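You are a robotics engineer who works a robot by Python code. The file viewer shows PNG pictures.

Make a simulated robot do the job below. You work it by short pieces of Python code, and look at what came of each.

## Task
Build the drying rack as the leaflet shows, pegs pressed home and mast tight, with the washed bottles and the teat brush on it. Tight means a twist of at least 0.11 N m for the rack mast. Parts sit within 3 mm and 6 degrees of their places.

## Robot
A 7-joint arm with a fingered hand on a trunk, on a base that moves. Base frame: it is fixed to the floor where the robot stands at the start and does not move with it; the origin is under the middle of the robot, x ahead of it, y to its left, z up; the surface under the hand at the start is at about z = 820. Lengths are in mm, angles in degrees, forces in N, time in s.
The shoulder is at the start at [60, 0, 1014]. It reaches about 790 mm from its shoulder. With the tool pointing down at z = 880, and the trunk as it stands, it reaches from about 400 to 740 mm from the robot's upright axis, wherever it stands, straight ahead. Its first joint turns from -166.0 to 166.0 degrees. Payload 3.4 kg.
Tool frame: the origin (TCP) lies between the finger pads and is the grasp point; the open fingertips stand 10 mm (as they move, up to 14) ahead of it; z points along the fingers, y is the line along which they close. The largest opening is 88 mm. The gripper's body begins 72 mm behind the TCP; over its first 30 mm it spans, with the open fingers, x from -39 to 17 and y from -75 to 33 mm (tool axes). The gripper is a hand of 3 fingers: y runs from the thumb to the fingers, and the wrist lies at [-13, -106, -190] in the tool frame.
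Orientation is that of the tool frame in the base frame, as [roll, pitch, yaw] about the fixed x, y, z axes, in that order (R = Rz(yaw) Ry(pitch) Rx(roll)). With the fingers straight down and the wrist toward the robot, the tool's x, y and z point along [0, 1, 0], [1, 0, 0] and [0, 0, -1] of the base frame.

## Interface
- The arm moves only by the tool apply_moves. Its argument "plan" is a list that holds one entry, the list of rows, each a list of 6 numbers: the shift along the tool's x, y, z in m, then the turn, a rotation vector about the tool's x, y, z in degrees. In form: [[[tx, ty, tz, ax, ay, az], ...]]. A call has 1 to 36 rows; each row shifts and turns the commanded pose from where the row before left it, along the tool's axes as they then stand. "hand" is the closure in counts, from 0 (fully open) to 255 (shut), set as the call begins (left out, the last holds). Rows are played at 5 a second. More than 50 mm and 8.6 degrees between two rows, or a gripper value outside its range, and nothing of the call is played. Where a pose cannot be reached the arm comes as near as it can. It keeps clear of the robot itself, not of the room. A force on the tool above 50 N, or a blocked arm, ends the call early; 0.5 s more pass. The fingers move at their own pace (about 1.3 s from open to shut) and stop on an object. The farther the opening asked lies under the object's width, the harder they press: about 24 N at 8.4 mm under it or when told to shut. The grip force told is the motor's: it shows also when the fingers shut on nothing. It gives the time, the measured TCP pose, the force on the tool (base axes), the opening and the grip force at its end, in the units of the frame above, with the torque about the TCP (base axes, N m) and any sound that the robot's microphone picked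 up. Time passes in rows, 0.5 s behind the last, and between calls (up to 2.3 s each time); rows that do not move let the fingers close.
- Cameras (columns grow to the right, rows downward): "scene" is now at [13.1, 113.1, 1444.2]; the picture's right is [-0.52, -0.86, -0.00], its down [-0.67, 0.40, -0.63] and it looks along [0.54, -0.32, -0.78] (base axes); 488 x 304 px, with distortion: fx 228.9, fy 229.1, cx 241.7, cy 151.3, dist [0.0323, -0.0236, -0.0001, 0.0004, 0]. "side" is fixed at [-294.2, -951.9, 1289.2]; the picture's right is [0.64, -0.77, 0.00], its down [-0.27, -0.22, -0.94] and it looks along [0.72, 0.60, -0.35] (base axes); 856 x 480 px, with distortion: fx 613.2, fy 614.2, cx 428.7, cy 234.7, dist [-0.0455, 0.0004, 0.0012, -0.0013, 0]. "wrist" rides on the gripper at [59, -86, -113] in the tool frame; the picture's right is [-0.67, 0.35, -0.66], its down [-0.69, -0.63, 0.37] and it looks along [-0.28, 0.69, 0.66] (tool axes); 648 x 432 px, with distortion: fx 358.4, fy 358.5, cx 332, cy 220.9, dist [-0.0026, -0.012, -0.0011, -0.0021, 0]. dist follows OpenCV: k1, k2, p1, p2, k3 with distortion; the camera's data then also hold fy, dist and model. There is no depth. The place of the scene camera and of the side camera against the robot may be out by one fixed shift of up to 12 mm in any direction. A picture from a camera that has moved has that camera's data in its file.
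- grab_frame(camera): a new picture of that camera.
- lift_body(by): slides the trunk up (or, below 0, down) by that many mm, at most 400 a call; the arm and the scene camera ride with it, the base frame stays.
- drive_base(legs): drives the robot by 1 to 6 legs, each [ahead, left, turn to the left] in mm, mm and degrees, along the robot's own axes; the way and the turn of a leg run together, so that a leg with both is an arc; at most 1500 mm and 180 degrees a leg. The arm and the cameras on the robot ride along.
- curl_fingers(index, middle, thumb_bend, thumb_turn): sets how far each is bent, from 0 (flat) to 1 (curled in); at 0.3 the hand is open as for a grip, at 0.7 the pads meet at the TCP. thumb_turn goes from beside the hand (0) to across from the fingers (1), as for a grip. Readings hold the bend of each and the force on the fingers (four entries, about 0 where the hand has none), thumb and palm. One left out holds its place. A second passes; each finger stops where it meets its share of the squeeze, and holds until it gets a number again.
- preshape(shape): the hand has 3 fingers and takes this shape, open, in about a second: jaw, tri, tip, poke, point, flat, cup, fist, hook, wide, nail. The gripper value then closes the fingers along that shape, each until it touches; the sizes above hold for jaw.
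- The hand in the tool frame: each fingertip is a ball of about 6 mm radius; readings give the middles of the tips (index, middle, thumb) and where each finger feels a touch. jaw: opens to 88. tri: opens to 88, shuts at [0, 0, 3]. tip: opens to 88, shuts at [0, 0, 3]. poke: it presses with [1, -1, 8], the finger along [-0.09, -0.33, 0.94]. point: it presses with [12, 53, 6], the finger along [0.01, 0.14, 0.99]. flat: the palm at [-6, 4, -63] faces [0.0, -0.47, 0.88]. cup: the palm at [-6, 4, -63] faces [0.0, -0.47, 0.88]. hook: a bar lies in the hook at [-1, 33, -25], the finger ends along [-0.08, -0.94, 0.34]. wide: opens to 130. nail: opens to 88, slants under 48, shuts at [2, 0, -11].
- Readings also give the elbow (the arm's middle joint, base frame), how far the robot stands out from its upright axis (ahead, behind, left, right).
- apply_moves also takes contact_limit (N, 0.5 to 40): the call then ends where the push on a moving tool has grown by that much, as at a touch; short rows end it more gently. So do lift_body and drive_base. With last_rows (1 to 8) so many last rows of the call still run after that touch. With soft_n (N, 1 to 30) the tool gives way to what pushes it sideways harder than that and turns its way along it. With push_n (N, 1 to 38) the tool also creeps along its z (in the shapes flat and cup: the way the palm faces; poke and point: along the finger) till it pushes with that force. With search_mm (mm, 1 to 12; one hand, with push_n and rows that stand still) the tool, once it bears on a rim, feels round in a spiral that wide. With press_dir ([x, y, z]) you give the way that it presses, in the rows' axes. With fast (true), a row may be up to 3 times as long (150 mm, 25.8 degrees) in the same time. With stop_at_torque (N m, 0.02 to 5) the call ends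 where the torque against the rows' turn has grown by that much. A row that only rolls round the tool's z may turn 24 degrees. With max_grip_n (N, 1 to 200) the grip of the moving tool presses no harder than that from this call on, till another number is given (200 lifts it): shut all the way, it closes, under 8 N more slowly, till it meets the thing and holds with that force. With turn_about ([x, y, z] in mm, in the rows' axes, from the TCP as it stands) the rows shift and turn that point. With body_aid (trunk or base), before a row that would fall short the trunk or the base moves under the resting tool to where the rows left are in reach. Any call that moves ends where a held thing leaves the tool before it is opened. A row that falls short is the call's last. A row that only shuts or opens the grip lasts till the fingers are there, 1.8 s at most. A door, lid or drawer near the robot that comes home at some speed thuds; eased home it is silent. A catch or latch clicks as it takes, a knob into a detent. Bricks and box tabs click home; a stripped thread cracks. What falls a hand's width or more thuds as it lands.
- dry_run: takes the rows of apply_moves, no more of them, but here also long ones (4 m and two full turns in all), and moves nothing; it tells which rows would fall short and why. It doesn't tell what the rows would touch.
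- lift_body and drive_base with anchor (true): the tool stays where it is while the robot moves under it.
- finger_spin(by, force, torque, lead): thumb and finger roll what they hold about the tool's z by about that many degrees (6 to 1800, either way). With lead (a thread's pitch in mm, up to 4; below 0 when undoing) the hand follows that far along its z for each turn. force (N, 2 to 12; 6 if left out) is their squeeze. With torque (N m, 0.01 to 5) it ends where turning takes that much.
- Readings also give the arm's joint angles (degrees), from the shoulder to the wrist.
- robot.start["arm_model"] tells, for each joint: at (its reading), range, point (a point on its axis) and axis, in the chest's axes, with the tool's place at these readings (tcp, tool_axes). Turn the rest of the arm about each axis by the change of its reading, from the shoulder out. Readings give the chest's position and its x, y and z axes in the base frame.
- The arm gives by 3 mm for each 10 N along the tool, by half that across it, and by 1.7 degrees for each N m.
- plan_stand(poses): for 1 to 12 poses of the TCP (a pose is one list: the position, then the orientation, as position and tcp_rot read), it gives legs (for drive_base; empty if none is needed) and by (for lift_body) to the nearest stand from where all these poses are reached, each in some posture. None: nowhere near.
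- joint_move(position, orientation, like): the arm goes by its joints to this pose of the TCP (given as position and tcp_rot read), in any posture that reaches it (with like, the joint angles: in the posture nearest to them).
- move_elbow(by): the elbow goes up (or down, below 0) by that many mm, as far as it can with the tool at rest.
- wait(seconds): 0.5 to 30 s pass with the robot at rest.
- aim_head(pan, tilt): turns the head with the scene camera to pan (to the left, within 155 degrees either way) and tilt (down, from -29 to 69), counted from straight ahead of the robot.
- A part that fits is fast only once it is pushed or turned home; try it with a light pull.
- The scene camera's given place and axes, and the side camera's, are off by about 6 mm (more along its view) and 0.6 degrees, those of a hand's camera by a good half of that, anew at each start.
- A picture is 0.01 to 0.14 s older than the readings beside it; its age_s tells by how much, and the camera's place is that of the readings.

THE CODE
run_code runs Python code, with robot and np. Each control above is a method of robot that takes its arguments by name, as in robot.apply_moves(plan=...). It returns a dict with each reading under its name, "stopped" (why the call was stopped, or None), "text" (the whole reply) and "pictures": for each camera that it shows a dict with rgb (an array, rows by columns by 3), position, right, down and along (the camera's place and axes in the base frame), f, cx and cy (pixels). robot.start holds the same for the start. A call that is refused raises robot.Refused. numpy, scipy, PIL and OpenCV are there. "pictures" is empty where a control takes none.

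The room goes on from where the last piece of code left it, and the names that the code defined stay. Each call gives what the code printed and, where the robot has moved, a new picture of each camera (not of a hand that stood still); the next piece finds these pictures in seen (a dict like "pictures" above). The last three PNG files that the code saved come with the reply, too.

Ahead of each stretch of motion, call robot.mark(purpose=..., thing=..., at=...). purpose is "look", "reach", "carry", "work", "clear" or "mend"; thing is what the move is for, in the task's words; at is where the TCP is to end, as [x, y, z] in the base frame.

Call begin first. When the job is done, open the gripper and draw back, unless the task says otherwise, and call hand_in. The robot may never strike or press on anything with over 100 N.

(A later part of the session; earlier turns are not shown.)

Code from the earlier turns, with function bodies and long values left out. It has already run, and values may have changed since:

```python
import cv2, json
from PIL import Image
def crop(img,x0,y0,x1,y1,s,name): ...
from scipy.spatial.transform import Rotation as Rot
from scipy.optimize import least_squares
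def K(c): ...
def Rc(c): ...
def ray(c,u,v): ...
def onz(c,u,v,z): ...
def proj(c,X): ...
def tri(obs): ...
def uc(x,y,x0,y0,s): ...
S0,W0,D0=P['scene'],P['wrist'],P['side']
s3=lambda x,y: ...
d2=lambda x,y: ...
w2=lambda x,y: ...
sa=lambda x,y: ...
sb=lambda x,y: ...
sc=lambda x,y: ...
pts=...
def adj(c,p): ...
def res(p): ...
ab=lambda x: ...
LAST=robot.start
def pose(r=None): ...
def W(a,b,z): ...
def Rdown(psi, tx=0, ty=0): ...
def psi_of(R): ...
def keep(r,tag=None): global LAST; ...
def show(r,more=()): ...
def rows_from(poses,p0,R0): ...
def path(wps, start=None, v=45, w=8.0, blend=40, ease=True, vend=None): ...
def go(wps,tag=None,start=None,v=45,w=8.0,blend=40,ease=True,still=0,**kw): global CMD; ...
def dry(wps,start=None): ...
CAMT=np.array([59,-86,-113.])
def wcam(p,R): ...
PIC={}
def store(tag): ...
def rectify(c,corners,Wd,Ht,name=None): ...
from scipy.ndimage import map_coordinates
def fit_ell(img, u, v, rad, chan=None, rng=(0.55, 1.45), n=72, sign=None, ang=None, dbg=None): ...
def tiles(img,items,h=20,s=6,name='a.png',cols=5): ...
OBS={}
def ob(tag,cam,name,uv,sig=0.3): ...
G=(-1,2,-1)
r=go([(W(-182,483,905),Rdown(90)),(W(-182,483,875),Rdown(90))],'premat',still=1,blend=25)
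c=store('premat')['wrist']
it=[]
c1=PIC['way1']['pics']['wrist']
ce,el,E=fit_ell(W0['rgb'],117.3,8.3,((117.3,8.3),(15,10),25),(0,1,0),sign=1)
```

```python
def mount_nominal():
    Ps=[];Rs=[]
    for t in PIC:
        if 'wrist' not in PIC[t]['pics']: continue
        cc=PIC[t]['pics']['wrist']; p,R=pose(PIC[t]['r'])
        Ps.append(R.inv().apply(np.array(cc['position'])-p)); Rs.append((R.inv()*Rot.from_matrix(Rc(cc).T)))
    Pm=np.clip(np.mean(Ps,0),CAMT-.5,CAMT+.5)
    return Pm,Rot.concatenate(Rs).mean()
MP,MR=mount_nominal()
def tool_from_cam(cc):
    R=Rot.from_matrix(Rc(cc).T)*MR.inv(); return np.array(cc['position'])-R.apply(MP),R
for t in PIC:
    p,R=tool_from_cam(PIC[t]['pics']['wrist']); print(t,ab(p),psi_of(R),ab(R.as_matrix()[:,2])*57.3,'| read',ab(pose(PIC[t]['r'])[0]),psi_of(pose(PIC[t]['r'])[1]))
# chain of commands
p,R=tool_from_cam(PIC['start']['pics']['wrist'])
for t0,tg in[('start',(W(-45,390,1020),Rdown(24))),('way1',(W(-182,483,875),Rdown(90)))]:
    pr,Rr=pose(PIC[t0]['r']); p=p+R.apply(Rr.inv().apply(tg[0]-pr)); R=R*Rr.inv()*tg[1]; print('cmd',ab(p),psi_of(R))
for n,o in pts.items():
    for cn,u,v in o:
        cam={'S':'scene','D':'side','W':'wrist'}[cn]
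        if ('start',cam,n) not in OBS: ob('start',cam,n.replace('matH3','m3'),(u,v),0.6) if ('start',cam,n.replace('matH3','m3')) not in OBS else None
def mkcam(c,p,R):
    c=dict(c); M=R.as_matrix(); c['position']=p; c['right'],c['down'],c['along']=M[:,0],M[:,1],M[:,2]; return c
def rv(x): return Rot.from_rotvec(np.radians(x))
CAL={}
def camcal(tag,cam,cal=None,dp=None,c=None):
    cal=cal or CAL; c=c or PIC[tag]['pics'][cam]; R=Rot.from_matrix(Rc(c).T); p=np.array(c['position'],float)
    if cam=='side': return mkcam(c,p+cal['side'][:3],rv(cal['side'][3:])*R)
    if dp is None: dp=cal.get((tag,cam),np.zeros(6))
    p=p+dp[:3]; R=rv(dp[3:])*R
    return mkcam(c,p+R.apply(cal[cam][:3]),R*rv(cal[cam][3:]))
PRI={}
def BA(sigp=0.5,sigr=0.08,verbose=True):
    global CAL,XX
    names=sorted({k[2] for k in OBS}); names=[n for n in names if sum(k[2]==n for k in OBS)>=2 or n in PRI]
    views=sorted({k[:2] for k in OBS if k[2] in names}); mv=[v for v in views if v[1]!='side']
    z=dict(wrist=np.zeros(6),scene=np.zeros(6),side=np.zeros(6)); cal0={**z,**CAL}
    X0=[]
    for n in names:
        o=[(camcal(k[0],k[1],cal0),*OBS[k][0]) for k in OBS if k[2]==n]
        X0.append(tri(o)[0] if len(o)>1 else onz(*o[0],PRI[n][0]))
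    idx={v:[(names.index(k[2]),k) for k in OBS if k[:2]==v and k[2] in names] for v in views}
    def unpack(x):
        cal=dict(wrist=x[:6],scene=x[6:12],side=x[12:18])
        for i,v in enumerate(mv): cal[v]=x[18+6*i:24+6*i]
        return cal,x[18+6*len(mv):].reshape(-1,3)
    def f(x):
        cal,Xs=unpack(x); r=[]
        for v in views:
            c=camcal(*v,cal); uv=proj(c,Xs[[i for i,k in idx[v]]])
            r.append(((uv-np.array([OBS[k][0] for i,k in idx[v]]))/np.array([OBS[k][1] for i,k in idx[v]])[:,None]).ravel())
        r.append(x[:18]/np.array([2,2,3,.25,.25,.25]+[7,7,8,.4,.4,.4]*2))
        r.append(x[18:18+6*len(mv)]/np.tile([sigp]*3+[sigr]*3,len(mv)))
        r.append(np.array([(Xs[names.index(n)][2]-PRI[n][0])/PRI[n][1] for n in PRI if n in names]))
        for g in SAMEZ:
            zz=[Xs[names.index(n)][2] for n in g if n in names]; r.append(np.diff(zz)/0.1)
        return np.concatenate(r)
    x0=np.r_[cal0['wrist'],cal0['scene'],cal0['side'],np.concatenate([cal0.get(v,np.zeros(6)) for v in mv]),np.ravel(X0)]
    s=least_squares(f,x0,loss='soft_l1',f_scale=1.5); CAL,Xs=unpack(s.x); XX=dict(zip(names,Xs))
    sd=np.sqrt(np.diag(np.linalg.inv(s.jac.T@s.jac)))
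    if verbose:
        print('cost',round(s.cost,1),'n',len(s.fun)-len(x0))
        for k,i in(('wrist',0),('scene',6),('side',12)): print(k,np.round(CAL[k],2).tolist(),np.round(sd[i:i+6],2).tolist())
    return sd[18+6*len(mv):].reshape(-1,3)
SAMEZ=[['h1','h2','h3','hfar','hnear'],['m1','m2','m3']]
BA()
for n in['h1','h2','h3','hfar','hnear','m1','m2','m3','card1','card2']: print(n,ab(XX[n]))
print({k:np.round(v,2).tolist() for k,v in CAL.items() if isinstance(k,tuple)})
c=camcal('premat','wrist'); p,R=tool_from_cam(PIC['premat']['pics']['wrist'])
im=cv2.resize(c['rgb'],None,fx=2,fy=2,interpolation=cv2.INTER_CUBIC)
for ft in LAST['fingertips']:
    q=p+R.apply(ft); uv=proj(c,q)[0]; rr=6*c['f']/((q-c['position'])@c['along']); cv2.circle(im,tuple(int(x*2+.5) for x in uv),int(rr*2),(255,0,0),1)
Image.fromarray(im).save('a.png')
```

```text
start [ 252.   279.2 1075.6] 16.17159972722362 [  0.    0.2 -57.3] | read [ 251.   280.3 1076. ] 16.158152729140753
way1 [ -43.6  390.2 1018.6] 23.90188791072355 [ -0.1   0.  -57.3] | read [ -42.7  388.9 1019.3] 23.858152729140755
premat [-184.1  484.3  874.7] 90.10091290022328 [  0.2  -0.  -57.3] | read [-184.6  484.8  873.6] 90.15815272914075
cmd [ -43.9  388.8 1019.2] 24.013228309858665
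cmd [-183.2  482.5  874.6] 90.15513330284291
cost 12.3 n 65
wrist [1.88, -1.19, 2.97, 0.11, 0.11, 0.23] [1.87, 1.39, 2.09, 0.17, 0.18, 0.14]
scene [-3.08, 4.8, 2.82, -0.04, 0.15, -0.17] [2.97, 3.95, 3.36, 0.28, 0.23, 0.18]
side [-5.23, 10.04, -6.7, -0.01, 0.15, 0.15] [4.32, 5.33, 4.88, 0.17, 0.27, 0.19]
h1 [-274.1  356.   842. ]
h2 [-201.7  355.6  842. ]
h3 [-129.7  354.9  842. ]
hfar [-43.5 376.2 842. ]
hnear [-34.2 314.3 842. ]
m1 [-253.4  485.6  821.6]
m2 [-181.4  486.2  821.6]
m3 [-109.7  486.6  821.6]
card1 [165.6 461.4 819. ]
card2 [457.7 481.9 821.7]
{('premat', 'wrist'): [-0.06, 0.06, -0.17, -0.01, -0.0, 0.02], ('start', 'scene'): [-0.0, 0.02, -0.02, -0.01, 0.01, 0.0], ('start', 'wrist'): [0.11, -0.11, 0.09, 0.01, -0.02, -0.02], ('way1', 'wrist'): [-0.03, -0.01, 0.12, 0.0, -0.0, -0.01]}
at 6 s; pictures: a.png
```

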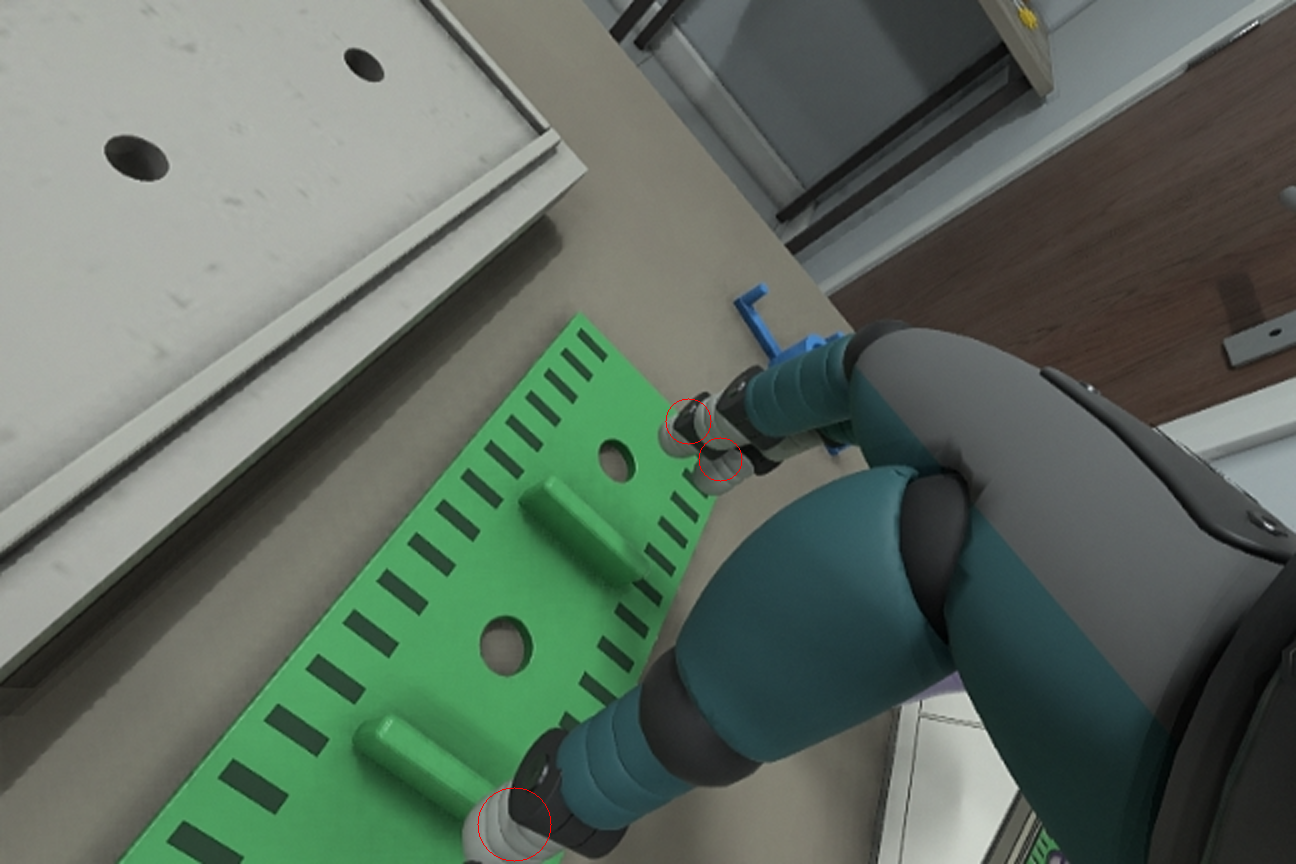

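```python
def zoom(c,x0,y0,x1,y1,s,circ=(),gain=1.0):
    im=cv2.resize(np.clip(c['rgb'][y0:y1,x0:x1]*float(gain),0,255).astype(np.uint8),None,fx=s,fy=s,interpolation=cv2.INTER_CUBIC)
    for q,rad in circ:
        uv=proj(c,q)[0]; rr=rad*c['f']/((q-c['position'])@c['along'])
        cv2.circle(im,(int((uv[0]-x0+.5)*s),int((uv[1]-y0+.5)*s)),max(1,int(rr*s)),(255,0,0),1)
    return im
T=[];T2=[]
for t in('way1','premat'):
    c=camcal(t,'wrist'); p,R=tool_from_cam(PIC[t]['pics']['wrist']); ci=[(p+R.apply(ft),6) for ft in PIC[t]['r']['fingertips']]
    T.append(np.vstack([zoom(c,320,185,400,255,8,ci),zoom(c,220,362,300,432,8,ci)]))
Image.fromarray(np.hstack(T)).save('a.png')
T=[]
for t,b in(('start',(255,140,355,200)),('way1',(255,125,355,185))):
    c=camcal(t,'side'); p,R=tool_from_cam(PIC[t]['pics']['wrist']); ci=[(p+R.apply(ft),6) for ft in PIC[t]['r']['fingertips']]
    T.append(zoom(c,*b,9,ci))
Image.fromarray(np.vstack(T)).save('b.png')
```

```text
at 6 s; pictures: a.png, b.png
```

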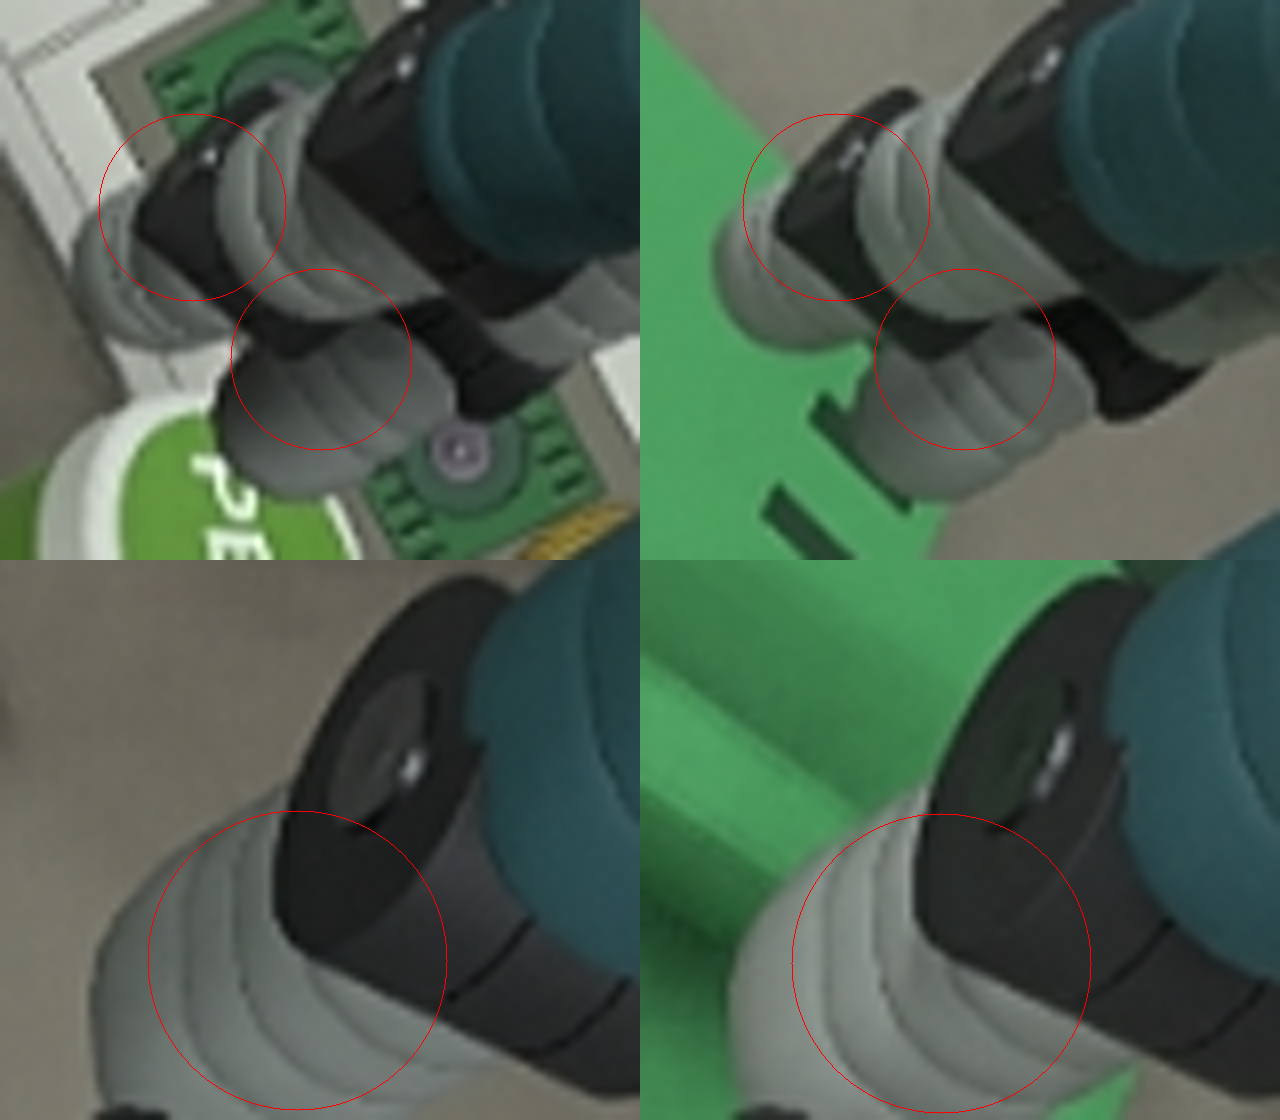

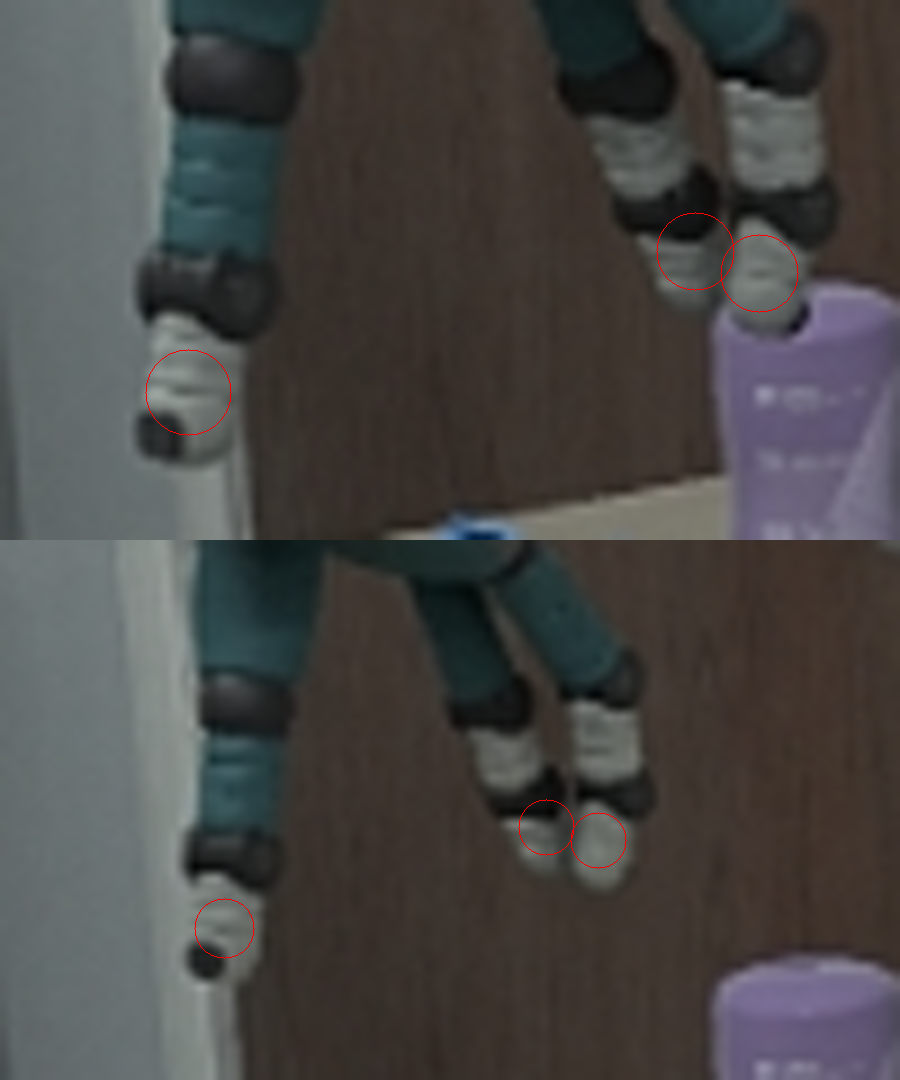

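```python
for t in PIC: print(t,PIC[t]['pics']['scene']['position'],PIC[t]['pics']['scene']['along'].round(4).tolist(),PIC[t]['r']['chest position'])
def est(c=None):
    if c is None:
        g=robot.grab_frame(camera='wrist'); c=g['pictures']['wrist']
    p1,R1=tool_from_cam(c); p2,R2=pose()
    return .65*p1+.35*p2,Rot.concatenate([R1,R2]).mean([.65,.35])
st=est(PIC['premat']['pics']['wrist'])
r=go([(W(-181.4,485.2,858),Rdown(90.4)),(W(-181.4,485.2,846),Rdown(90.4))],'matdown',start=st,blend=8,v=20)
r=go([(W(-181.4,485.2,833),Rdown(90.4))],'matdown2',start=CMD,v=5,contact_limit=2.5)
show(r,['finger forces'])
if not r['stopped']:
    r=keep(robot.apply_moves(plan=[[[0]*6]*2],hand=255,max_grip_n=14),'matgrip'); show(r,['finger forces','fingertips'])
```

```text
start [  13.1  113.1 1444.2] [0.5369, -0.3235, -0.7792] [-1.0, 0.1, 1013.4]
way1 [  13.5  113.6 1444.2] [0.5366, -0.3237, -0.7793] [-0.7, 0.4, 1013.4]
premat [  14.4  113.8 1444.1] [0.5362, -0.3238, -0.7795] [0.3, 1.2, 1013.4]
t 7.4 stop: None | ab [-180.6  485.6  845.6] psi 90.2 z-axis [0.2 0. ] F [-0.2 -0.7 -0.3] T [-0.02, -0.01, 0.0] w 87.4 gf 0.0
t 8.6 stop: None | ab [-179.9  486.3  834.3] psi 90.4 z-axis [-0.3 -0.1] F [-0.3 -0.2  2.5] T [0.1, -0.02, -0.02] w 87.7 gf 0.0
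   > touch: [[6.6, 41.2, -7.0], [-8.4, 52.2, 10.2], -]
t 8.6 stop: None | ab [-179.9  486.3  834.3] psi 90.4 z-axis [-0.3 -0.1] F [-0.3 -0.2  2.5] T [0.1, -0.02, -0.02] w 87.7 gf 0.0
   finger forces [0.8, 1.9, 0.0, 0.0, 0.1, 0.0]
   > touch: [[6.6, 41.2, -7.0], [-8.4, 52.2, 10.2], -]
t 9.8 stop: None | ab [-179.8  486.1  834.2] psi 90.5 z-axis [-0.6 -0. ] F [ 1.8 -0.   2.7] T [0.07, -0.05, 0.01] w 74.2 gf 13.9
   finger forces [8.5, 6.0, 0.0, 0.1, 14.2, 0.0]
   fingertips [[5.3, 46.0, 2.8], [-10.1, 44.8, 3.2], [0.2, -41.4, 3.0]]
   > touch: [[6.1, 41.0, -7.0], [-9.3, 41.6, 5.2], [0.4, -37.6, -0.1]]
at 10 s; pictures: scene, wrist, side
```

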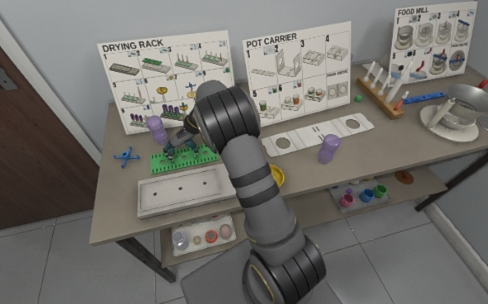

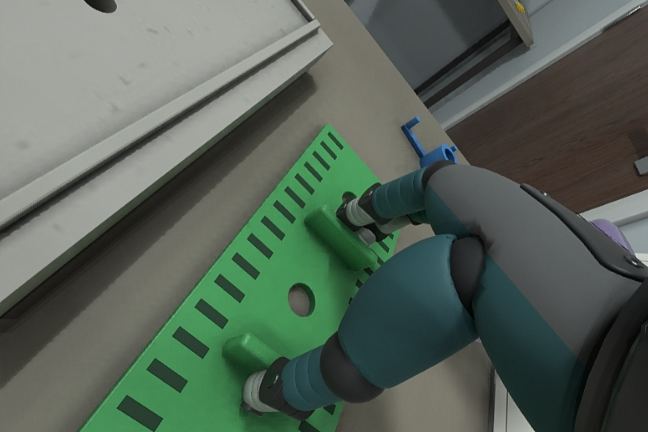

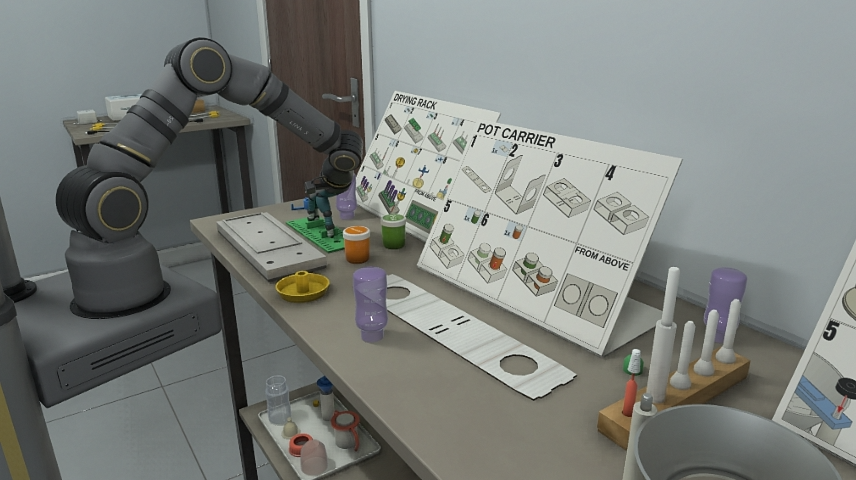

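```python
c=store('matgrip')['wrist']
PRI['m1']=PRI['m2']=(823.8,0.8)
sd=BA()
for n in['h1','h2','h3','hfar','hnear','m1','m2','m3']: print(n,ab(XX[n]))
c=camcal('matgrip','wrist')
ce,el,E=fit_ell(c['rgb'],301,299,((301,299),(27,34),-20),(0,1,0),sign=1,rng=(.8,1.25)); tiles(c['rgb'],[(ce,E)],h=25,cols=1)
zm=XX['m2'][2]; m2now=onz(c,*ce,zm); print('m2 now',ab(m2now), 'corner',ab(onz(c,329.5,123.5,zm)),ab(onz(c,82,431,zm)))
cp=camcal('premat','wrist'); print('corner before',ab(onz(cp,*uc(450,347,140,40,3),zm)),ab(onz(cp,*uc(0,886,140,40,3),zm)))
st=est(PIC['matgrip']['pics']['wrist']); print(ab(st[0]),psi_of(st[1]))
```

```text
matgrip cam in tool [  60.5  -84.7 -114.1]
cost 12.5 n 67
wrist [2.8, -1.74, 1.89, 0.13, 0.13, 0.23] [1.38, 1.16, 1.26, 0.16, 0.18, 0.14]
scene [-3.02, 4.11, 1.93, -0.01, 0.15, -0.16] [2.96, 3.79, 3.06, 0.28, 0.23, 0.18]
side [-4.89, 10.76, -5.64, -0.02, 0.11, 0.15] [4.26, 5.28, 4.53, 0.17, 0.26, 0.19]
h1 [-273.9  355.9  843.8]
h2 [-201.6  355.6  843.8]
h3 [-129.7  354.9  843.8]
hfar [-43.6 376.2 843.8]
hnear [-34.2 314.3 843.8]
m1 [-253.1  485.4  823.7]
m2 [-181.2  485.9  823.7]
m3 [-109.6  486.4  823.7]
m2 now [-182.1  486.3  823.7] corner [-293.1  447.   823.7] [-105.8  447.8  823.7]
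corner before [-290.9  445.7  823.7] [-146.4  446.9  823.7]
[-181.   485.3  834.9] 90.54666296789414
at 10 s; pictures: a.png
```

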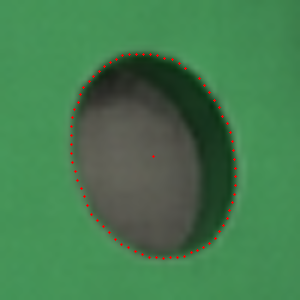

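```python
robot.mark(purpose='carry',thing='green mat of the drying rack',at=[float(v) for v in W(-200.5,354.6,858)])
r=go([(W(-181,485.3,880),Rdown(90.5)),(W(-200.5,354.6,882),Rdown(89.7)),(W(-200.5,354.6,867),Rdown(89.7))],'mathover',start=st,v=28,blend=14,still=1)
show(r,['finger forces','fingertips'])
```

```text
t 12.2 stop: None | ab [-200.   355.7  866.8] psi 89.4 z-axis [ 0.3 -0.3] F [-0.2  0.3 -1.1] T [0.02, -0.06, 0.03] w 76.7 gf 13.9
   > touch: [[5.5, 40.5, -6.3], [-9.2, 40.6, 2.8], [0.4, -37.2, -2.6]]
t 12.2 stop: None | ab [-200.   355.7  866.8] psi 89.4 z-axis [ 0.3 -0.3] F [-0.2  0.3 -1.1] T [0.02, -0.06, 0.03] w 76.7 gf 13.9
   finger forces [8.2, 6.1, 0.1, 0.1, 14.7, 0.0]
   fingertips [[4.7, 47.0, 2.2], [-10.1, 44.8, 3.2], [-1.1, -40.8, 3.5]]
   > touch: [[5.5, 40.5, -6.3], [-9.2, 40.6, 2.8], [0.4, -37.2, -2.6]]
at 12 s; pictures: scene, wrist, side
```

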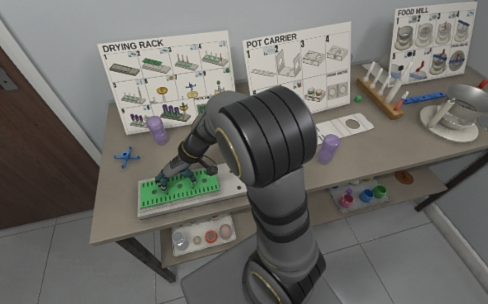

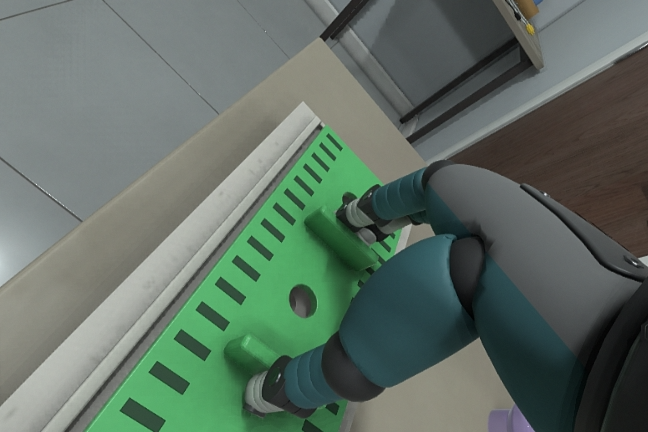

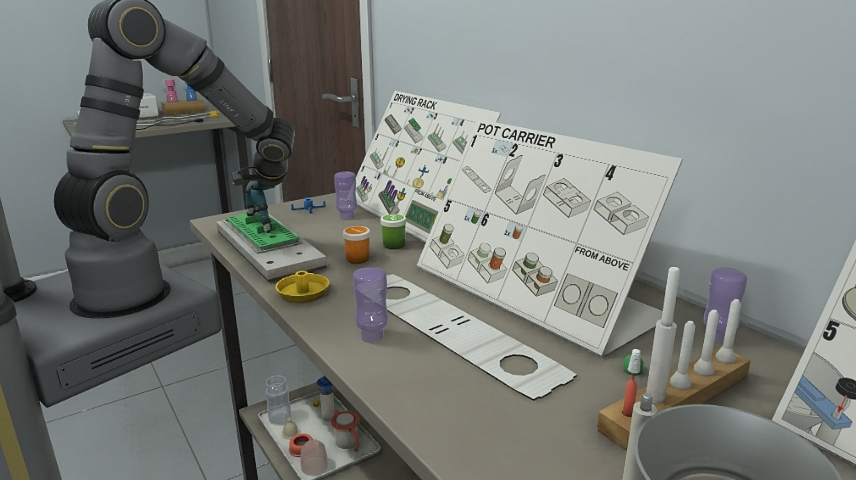

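```python
store('mathover'); c=camcal('mathover','wrist'); st=est(PIC['mathover']['pics']['wrist']); print(ab(st[0]),psi_of(st[1]))
def topview(c,a0,a1,b0,b1,z,s,name=None,grid=0):
    im=rectify(c,[W(a0,b1,z),W(a1,b1,z),W(a1,b0,z),W(a0,b0,z)],int((a1-a0)*s)+1,int((b1-b0)*s)+1)
    if name: Image.fromarray(im).save(name)
    return im
zt=st[0][2]-(834.7-823.7)
ce,el,E=fit_ell(c['rgb'],303,301,((303,301),(27,34),-20),(0,1,0),sign=1,rng=(.8,1.25)); print('m2',ab(onz(c,*ce,zt)),zt)
A=topview(c,-330,-140,295,410,zt,6); B=topview(c,-330,-140,295,410,847,6)
Image.fromarray(np.vstack([A,B])).save('a.png')
def edge_line(c,p0,p1,z,half=2.5,n=25,chan=None,sign=None):
    I=c['rgb'].astype(float); I=I.mean(2) if chan is None else I@np.array(chan,float)
    p0,p1=np.array(p0,float),np.array(p1,float); d=(p1-p0)/np.linalg.norm(p1-p0); nr=np.array([-d[1],d[0]]); s=np.linspace(-half,half,51); out=[]
    for t in np.linspace(0,1,n):
        q=p0+(p1-p0)*t; uv=proj(c,[W(*(q+nr*x),z) for x in s]); g=np.gradient(map_coordinates(I,[uv[:,1],uv[:,0]],order=3))
        g=np.abs(g) if sign is None else g*sign; out.append(q+nr*s[g.argmax()])
    return np.array(out)
crop(c['rgb'],270,90,370,190,8,'b.png')
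```

```text
mathover cam in tool [  59.7  -85.7 -113. ]
[-200.5  355.5  866.9] 89.32335752785166
m2 [-200.9  357.3  855.9] 855.8512536621374
at 12 s; pictures: a.png, b.png
```

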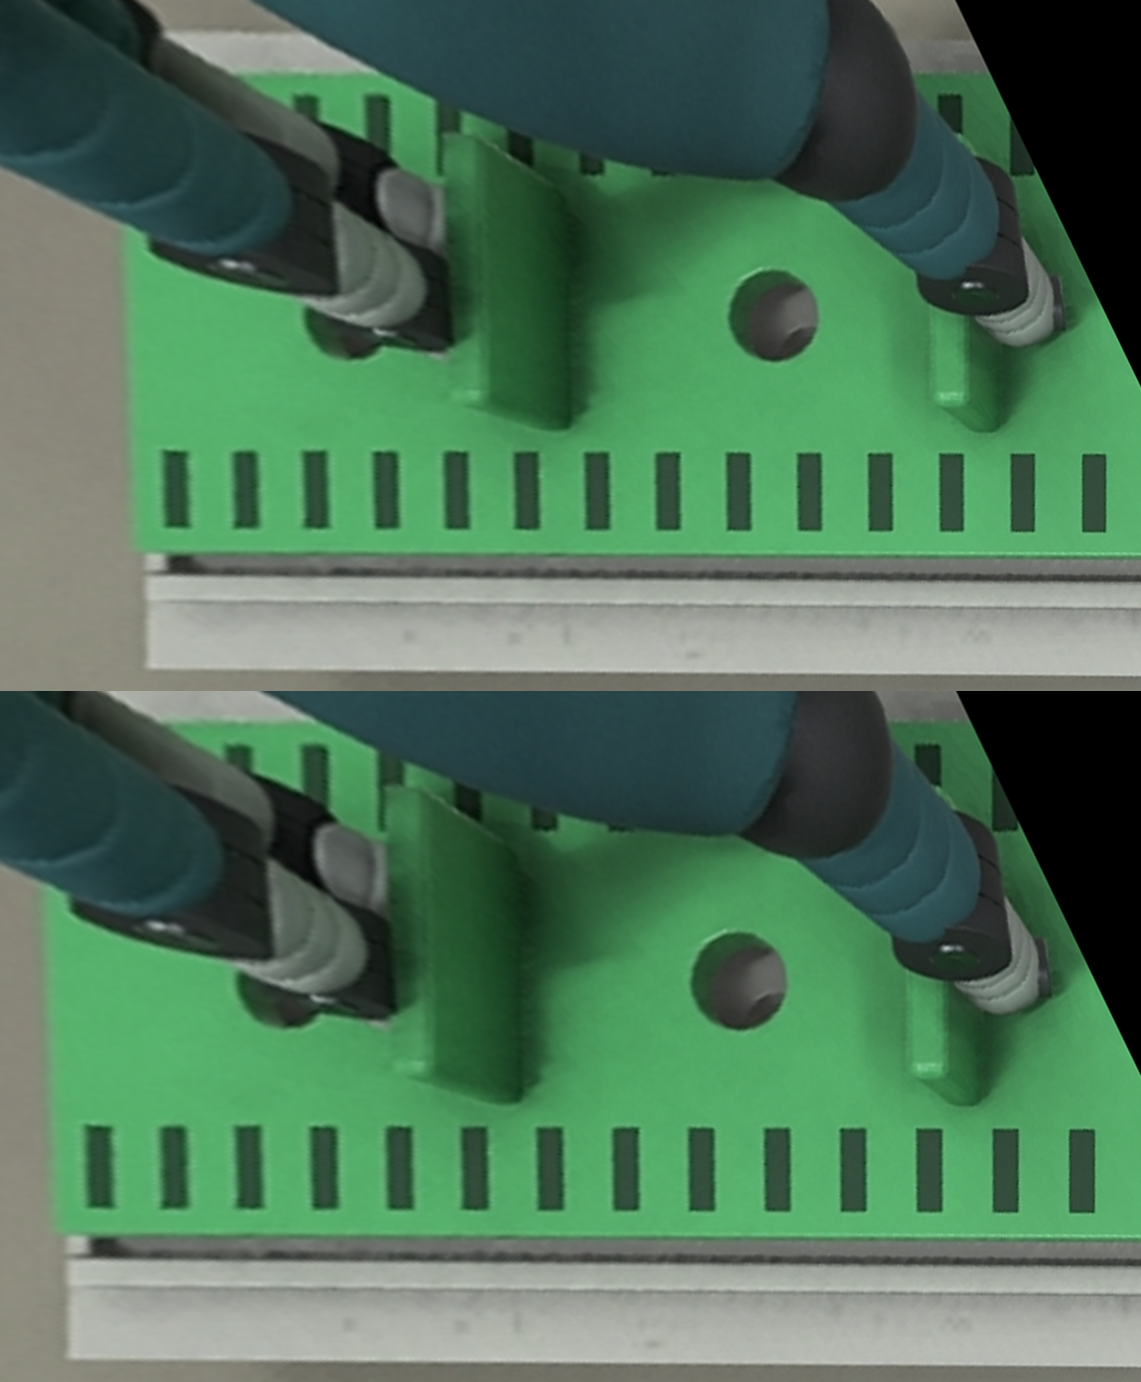

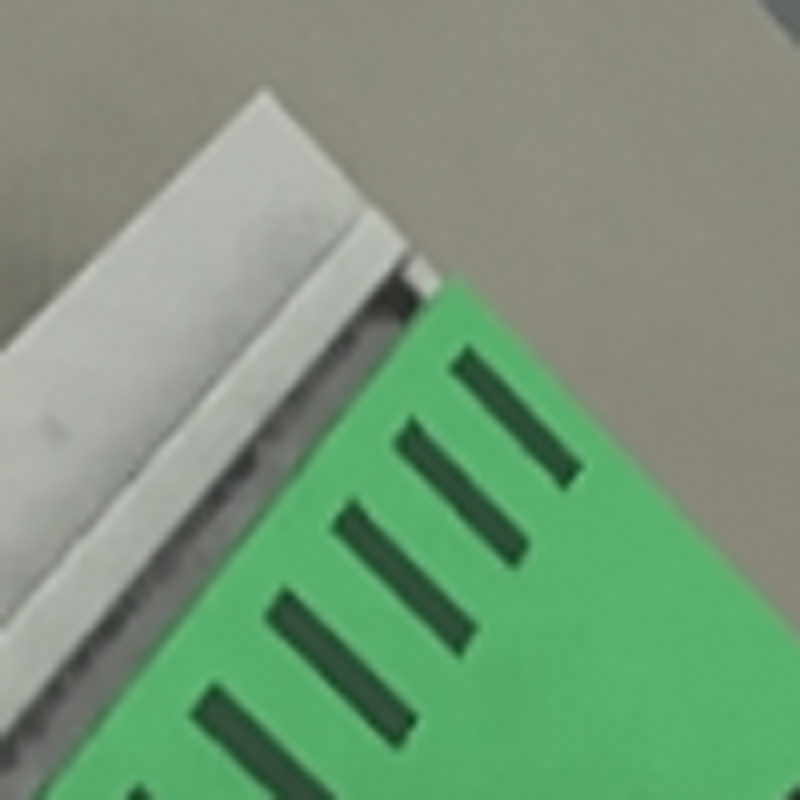

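```python
a0=ab(st[0]); ps=psi_of(st[1])
r=go([(W(a0[0]-1.0,a0[1]-1.5,863.5),Rdown(ps-.3)),(W(a0[0]-1.0,a0[1]-1.5,856.5),Rdown(ps-.3))],'matset',start=st,v=3,blend=1,contact_limit=3,ease=False)
show(r,['finger forces','fingertips'])
```

```text
t 13.6 stop: stopped in row 4: the force on the tool changed by as much as was asked; the commanded pose now lies on the row's line, as far along as the tool got | ab [-200.7  353.8  860.3] psi 89.3 z-axis [-0.  -0.3] F [-0.3  0.2  0.2] T [0.08, 0.0, 0.0] w 75.1 gf 14.0
   > touch: [[5.4, 41.6, -5.7], [-9.1, 40.5, 3.7], [0.4, -36.9, -2.2]]
t 13.6 stop: stopped in row 4: the force on the tool changed by as much as was asked; the commanded pose now lies on the row's line, as far along as the tool got | ab [-200.7  353.8  860.3] psi 89.3 z-axis [-0.  -0.3] F [-0.3  0.2  0.2] T [0.08, 0.0, 0.0] w 75.1 gf 14.0
   finger forces [9.6, 6.2, 0.0, 0.0, 15.3, 0.0]
   fingertips [[4.7, 47.0, 2.2], [-10.1, 44.8, 3.2], [-1.1, -40.8, 3.5]]
   > touch: [[5.4, 41.6, -5.7], [-9.1, 40.5, 3.7], [0.4, -36.9, -2.2]]
at 14 s; pictures: scene, wrist, side
```

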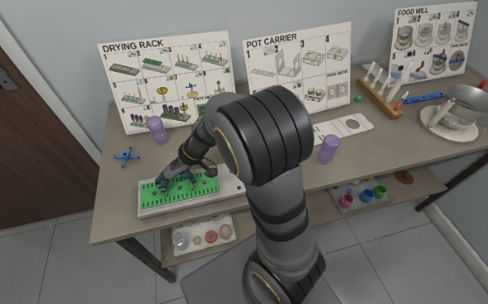

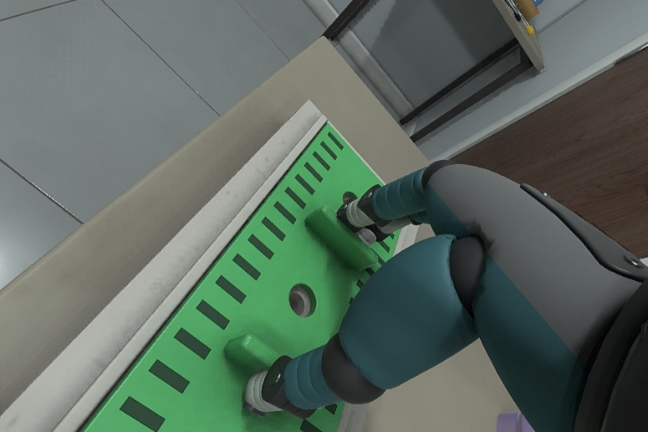

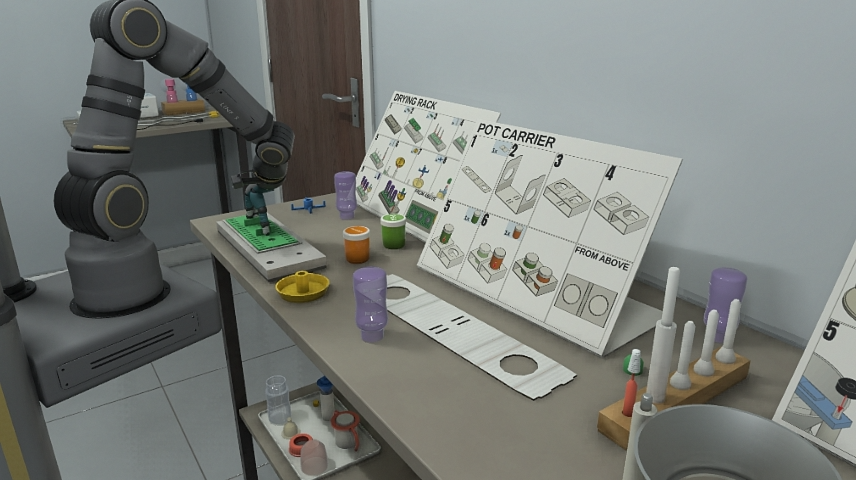

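```python
store('matset'); c=camcal('matset','wrist'); st=est(PIC['matset']['pics']['wrist']); print(ab(st[0]),psi_of(st[1]))
topview(c,-330,-140,295,410,848,7,'a.png')
crop(c['rgb'],280,90,430,260,6,'b.png')
crop(seen['side']['rgb'],210,200,335,290,9,'c.png')
```

```text
matset cam in tool [  60.1  -86.  -114. ]
[-201.2  353.2  861. ] 89.37397863419982
at 14 s; pictures: a.png, b.png, c.png
```

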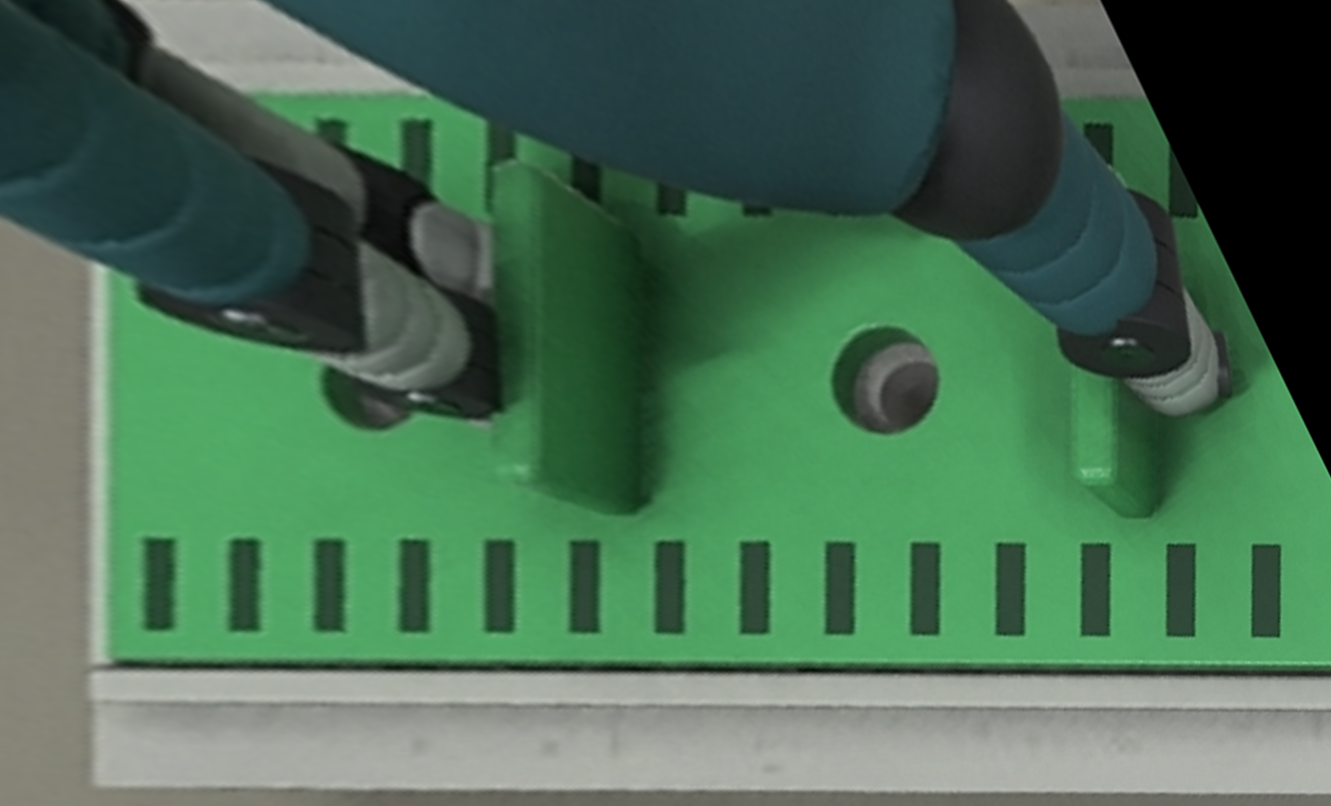

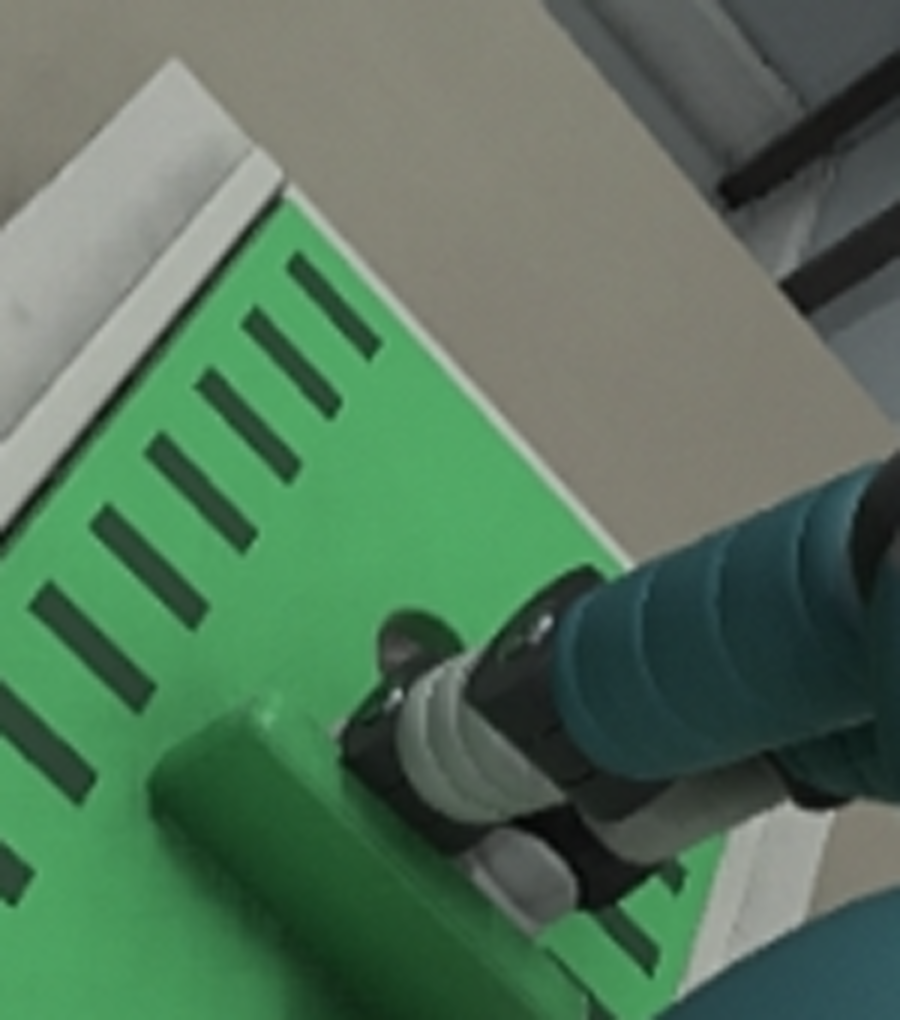

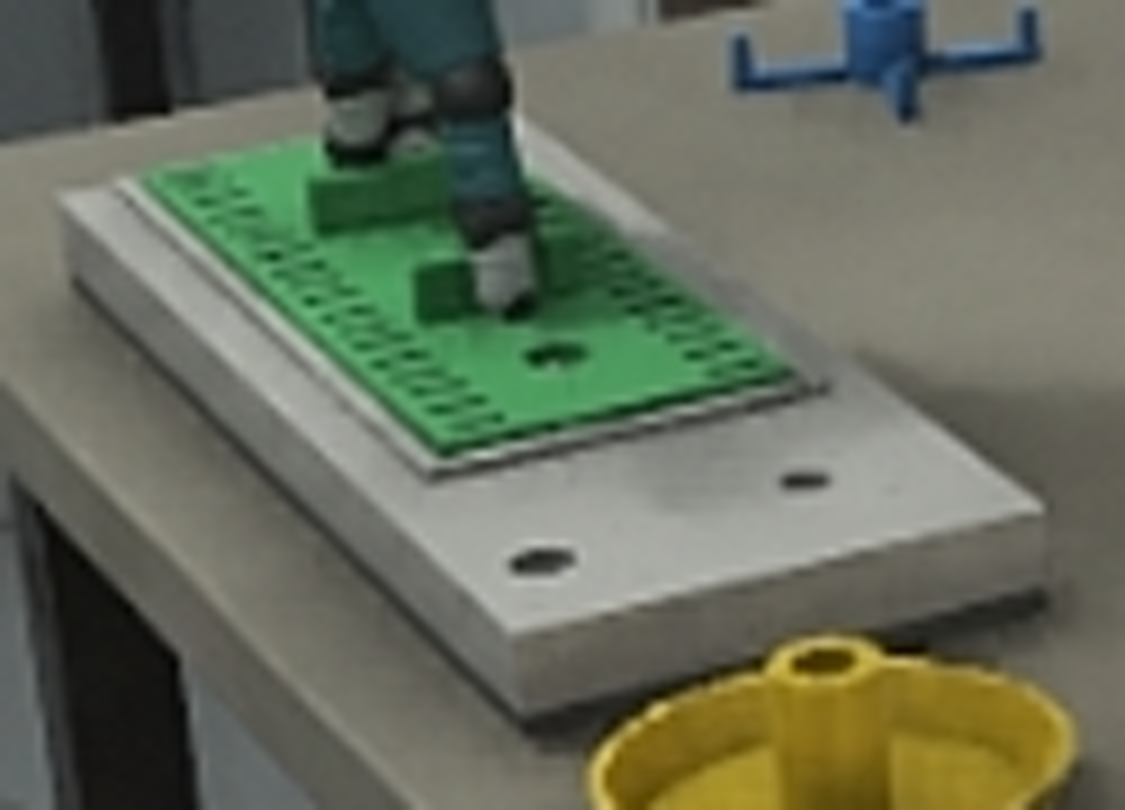

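```python
def rel(d,n=1,**kw):
    # shift by d (table axes a,b,z) in n rows
    p,R=pose(); v=R.inv().apply(W(*d))/1000/n
    still=kw.pop('still',0); more=kw.pop('more',())
    r=keep(robot.apply_moves(plan=[[[float(v[0]),float(v[1]),float(v[2]),0,0,0]]*n+[[0.]*6]*still],**kw)); show(r,more); return r
r=rel((0,0,-2.0),2,contact_limit=7,more=['finger forces'])
robot.mark(purpose='clear',thing='green mat of the drying rack',at=[float(v) for v in W(-201,354,935)])
r=keep(robot.apply_moves(plan=[[[0]*6]*2],hand=0)); show(r)
p,R=pose()
r=go([(p+[0,0,78],R)],'matclear',v=30)
```

```text
t 14.2 stop: None | ab [-202.2  353.3  860.7] psi 89.4 z-axis [-0.2  0.3] F [-1.5  1.5  4.5] T [0.31, -0.03, 0.02] w 76.7 gf 14.2
   finger forces [11.6, 6.7, 0.0, 0.0, 14.4, 0.0]
   > touch: [[4.4, 40.9, -5.9], [-8.4, 42.4, 4.1], [0.2, -36.7, -3.1]]
t 18.6 stop: None | ab [-202.3  353.3  861. ] psi 89.4 z-axis [-0.5  0.1] F [-0.1  0.1  1.1] T [0.03, 0.02, 0.0] w 85.3 gf 0.1
t 19.9 stop: None | ab [-204.2  352.2  935.6] psi 89.5 z-axis [-0.1  0.2] F [-0.3 -0.4 -1.1] T [0.01, -0.04, -0.01] w 85.3 gf 0.2
at 20 s; pictures: scene, wrist, side
```

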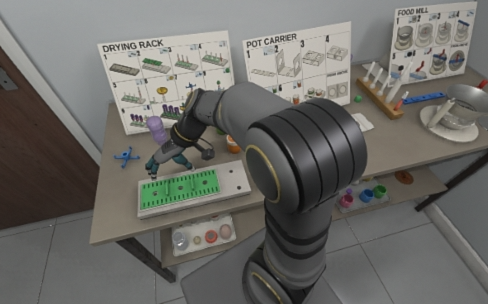

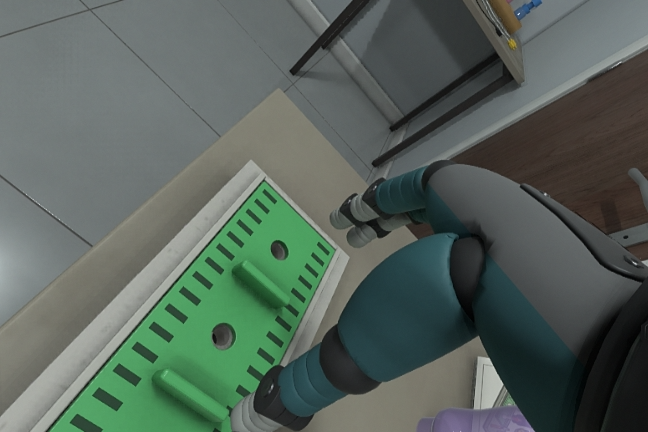

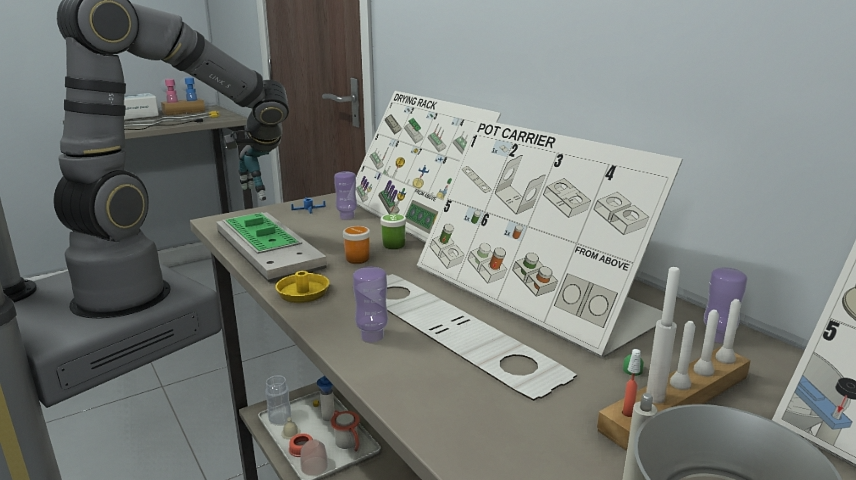

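```python
store('matclear'); c=camcal('matclear','wrist')
topview(c,-330,-110,295,415,848.5,6,'a.png')
crop(seen['side']['rgb'],210,200,335,290,9,'b.png')
crop(seen['side']['rgb'],585,255,765,455,6,'c.png')
for n,el in[('h1m',((279,250),(16,21),-30)),('h2m',((223,336),(24,28),-20))]:
    ce,el,E=fit_ell(c['rgb'],*el[0],el,(0,1,0),sign=1,rng=(.8,1.25)); ob('matclear','wrist',n,ce); print(n,ab(onz(c,*ce,848.5)),ab(onz(c,*ce,850)))
```

```text
matclear cam in tool [  60.   -86.9 -113.7]
h1m [-273.2  356.2  848.5] [-272.1  355.7  850. ]
h2m [-200.8  355.6  848.5] [-200.3  355.2  850. ]
at 20 s; pictures: a.png, b.png, c.png
```

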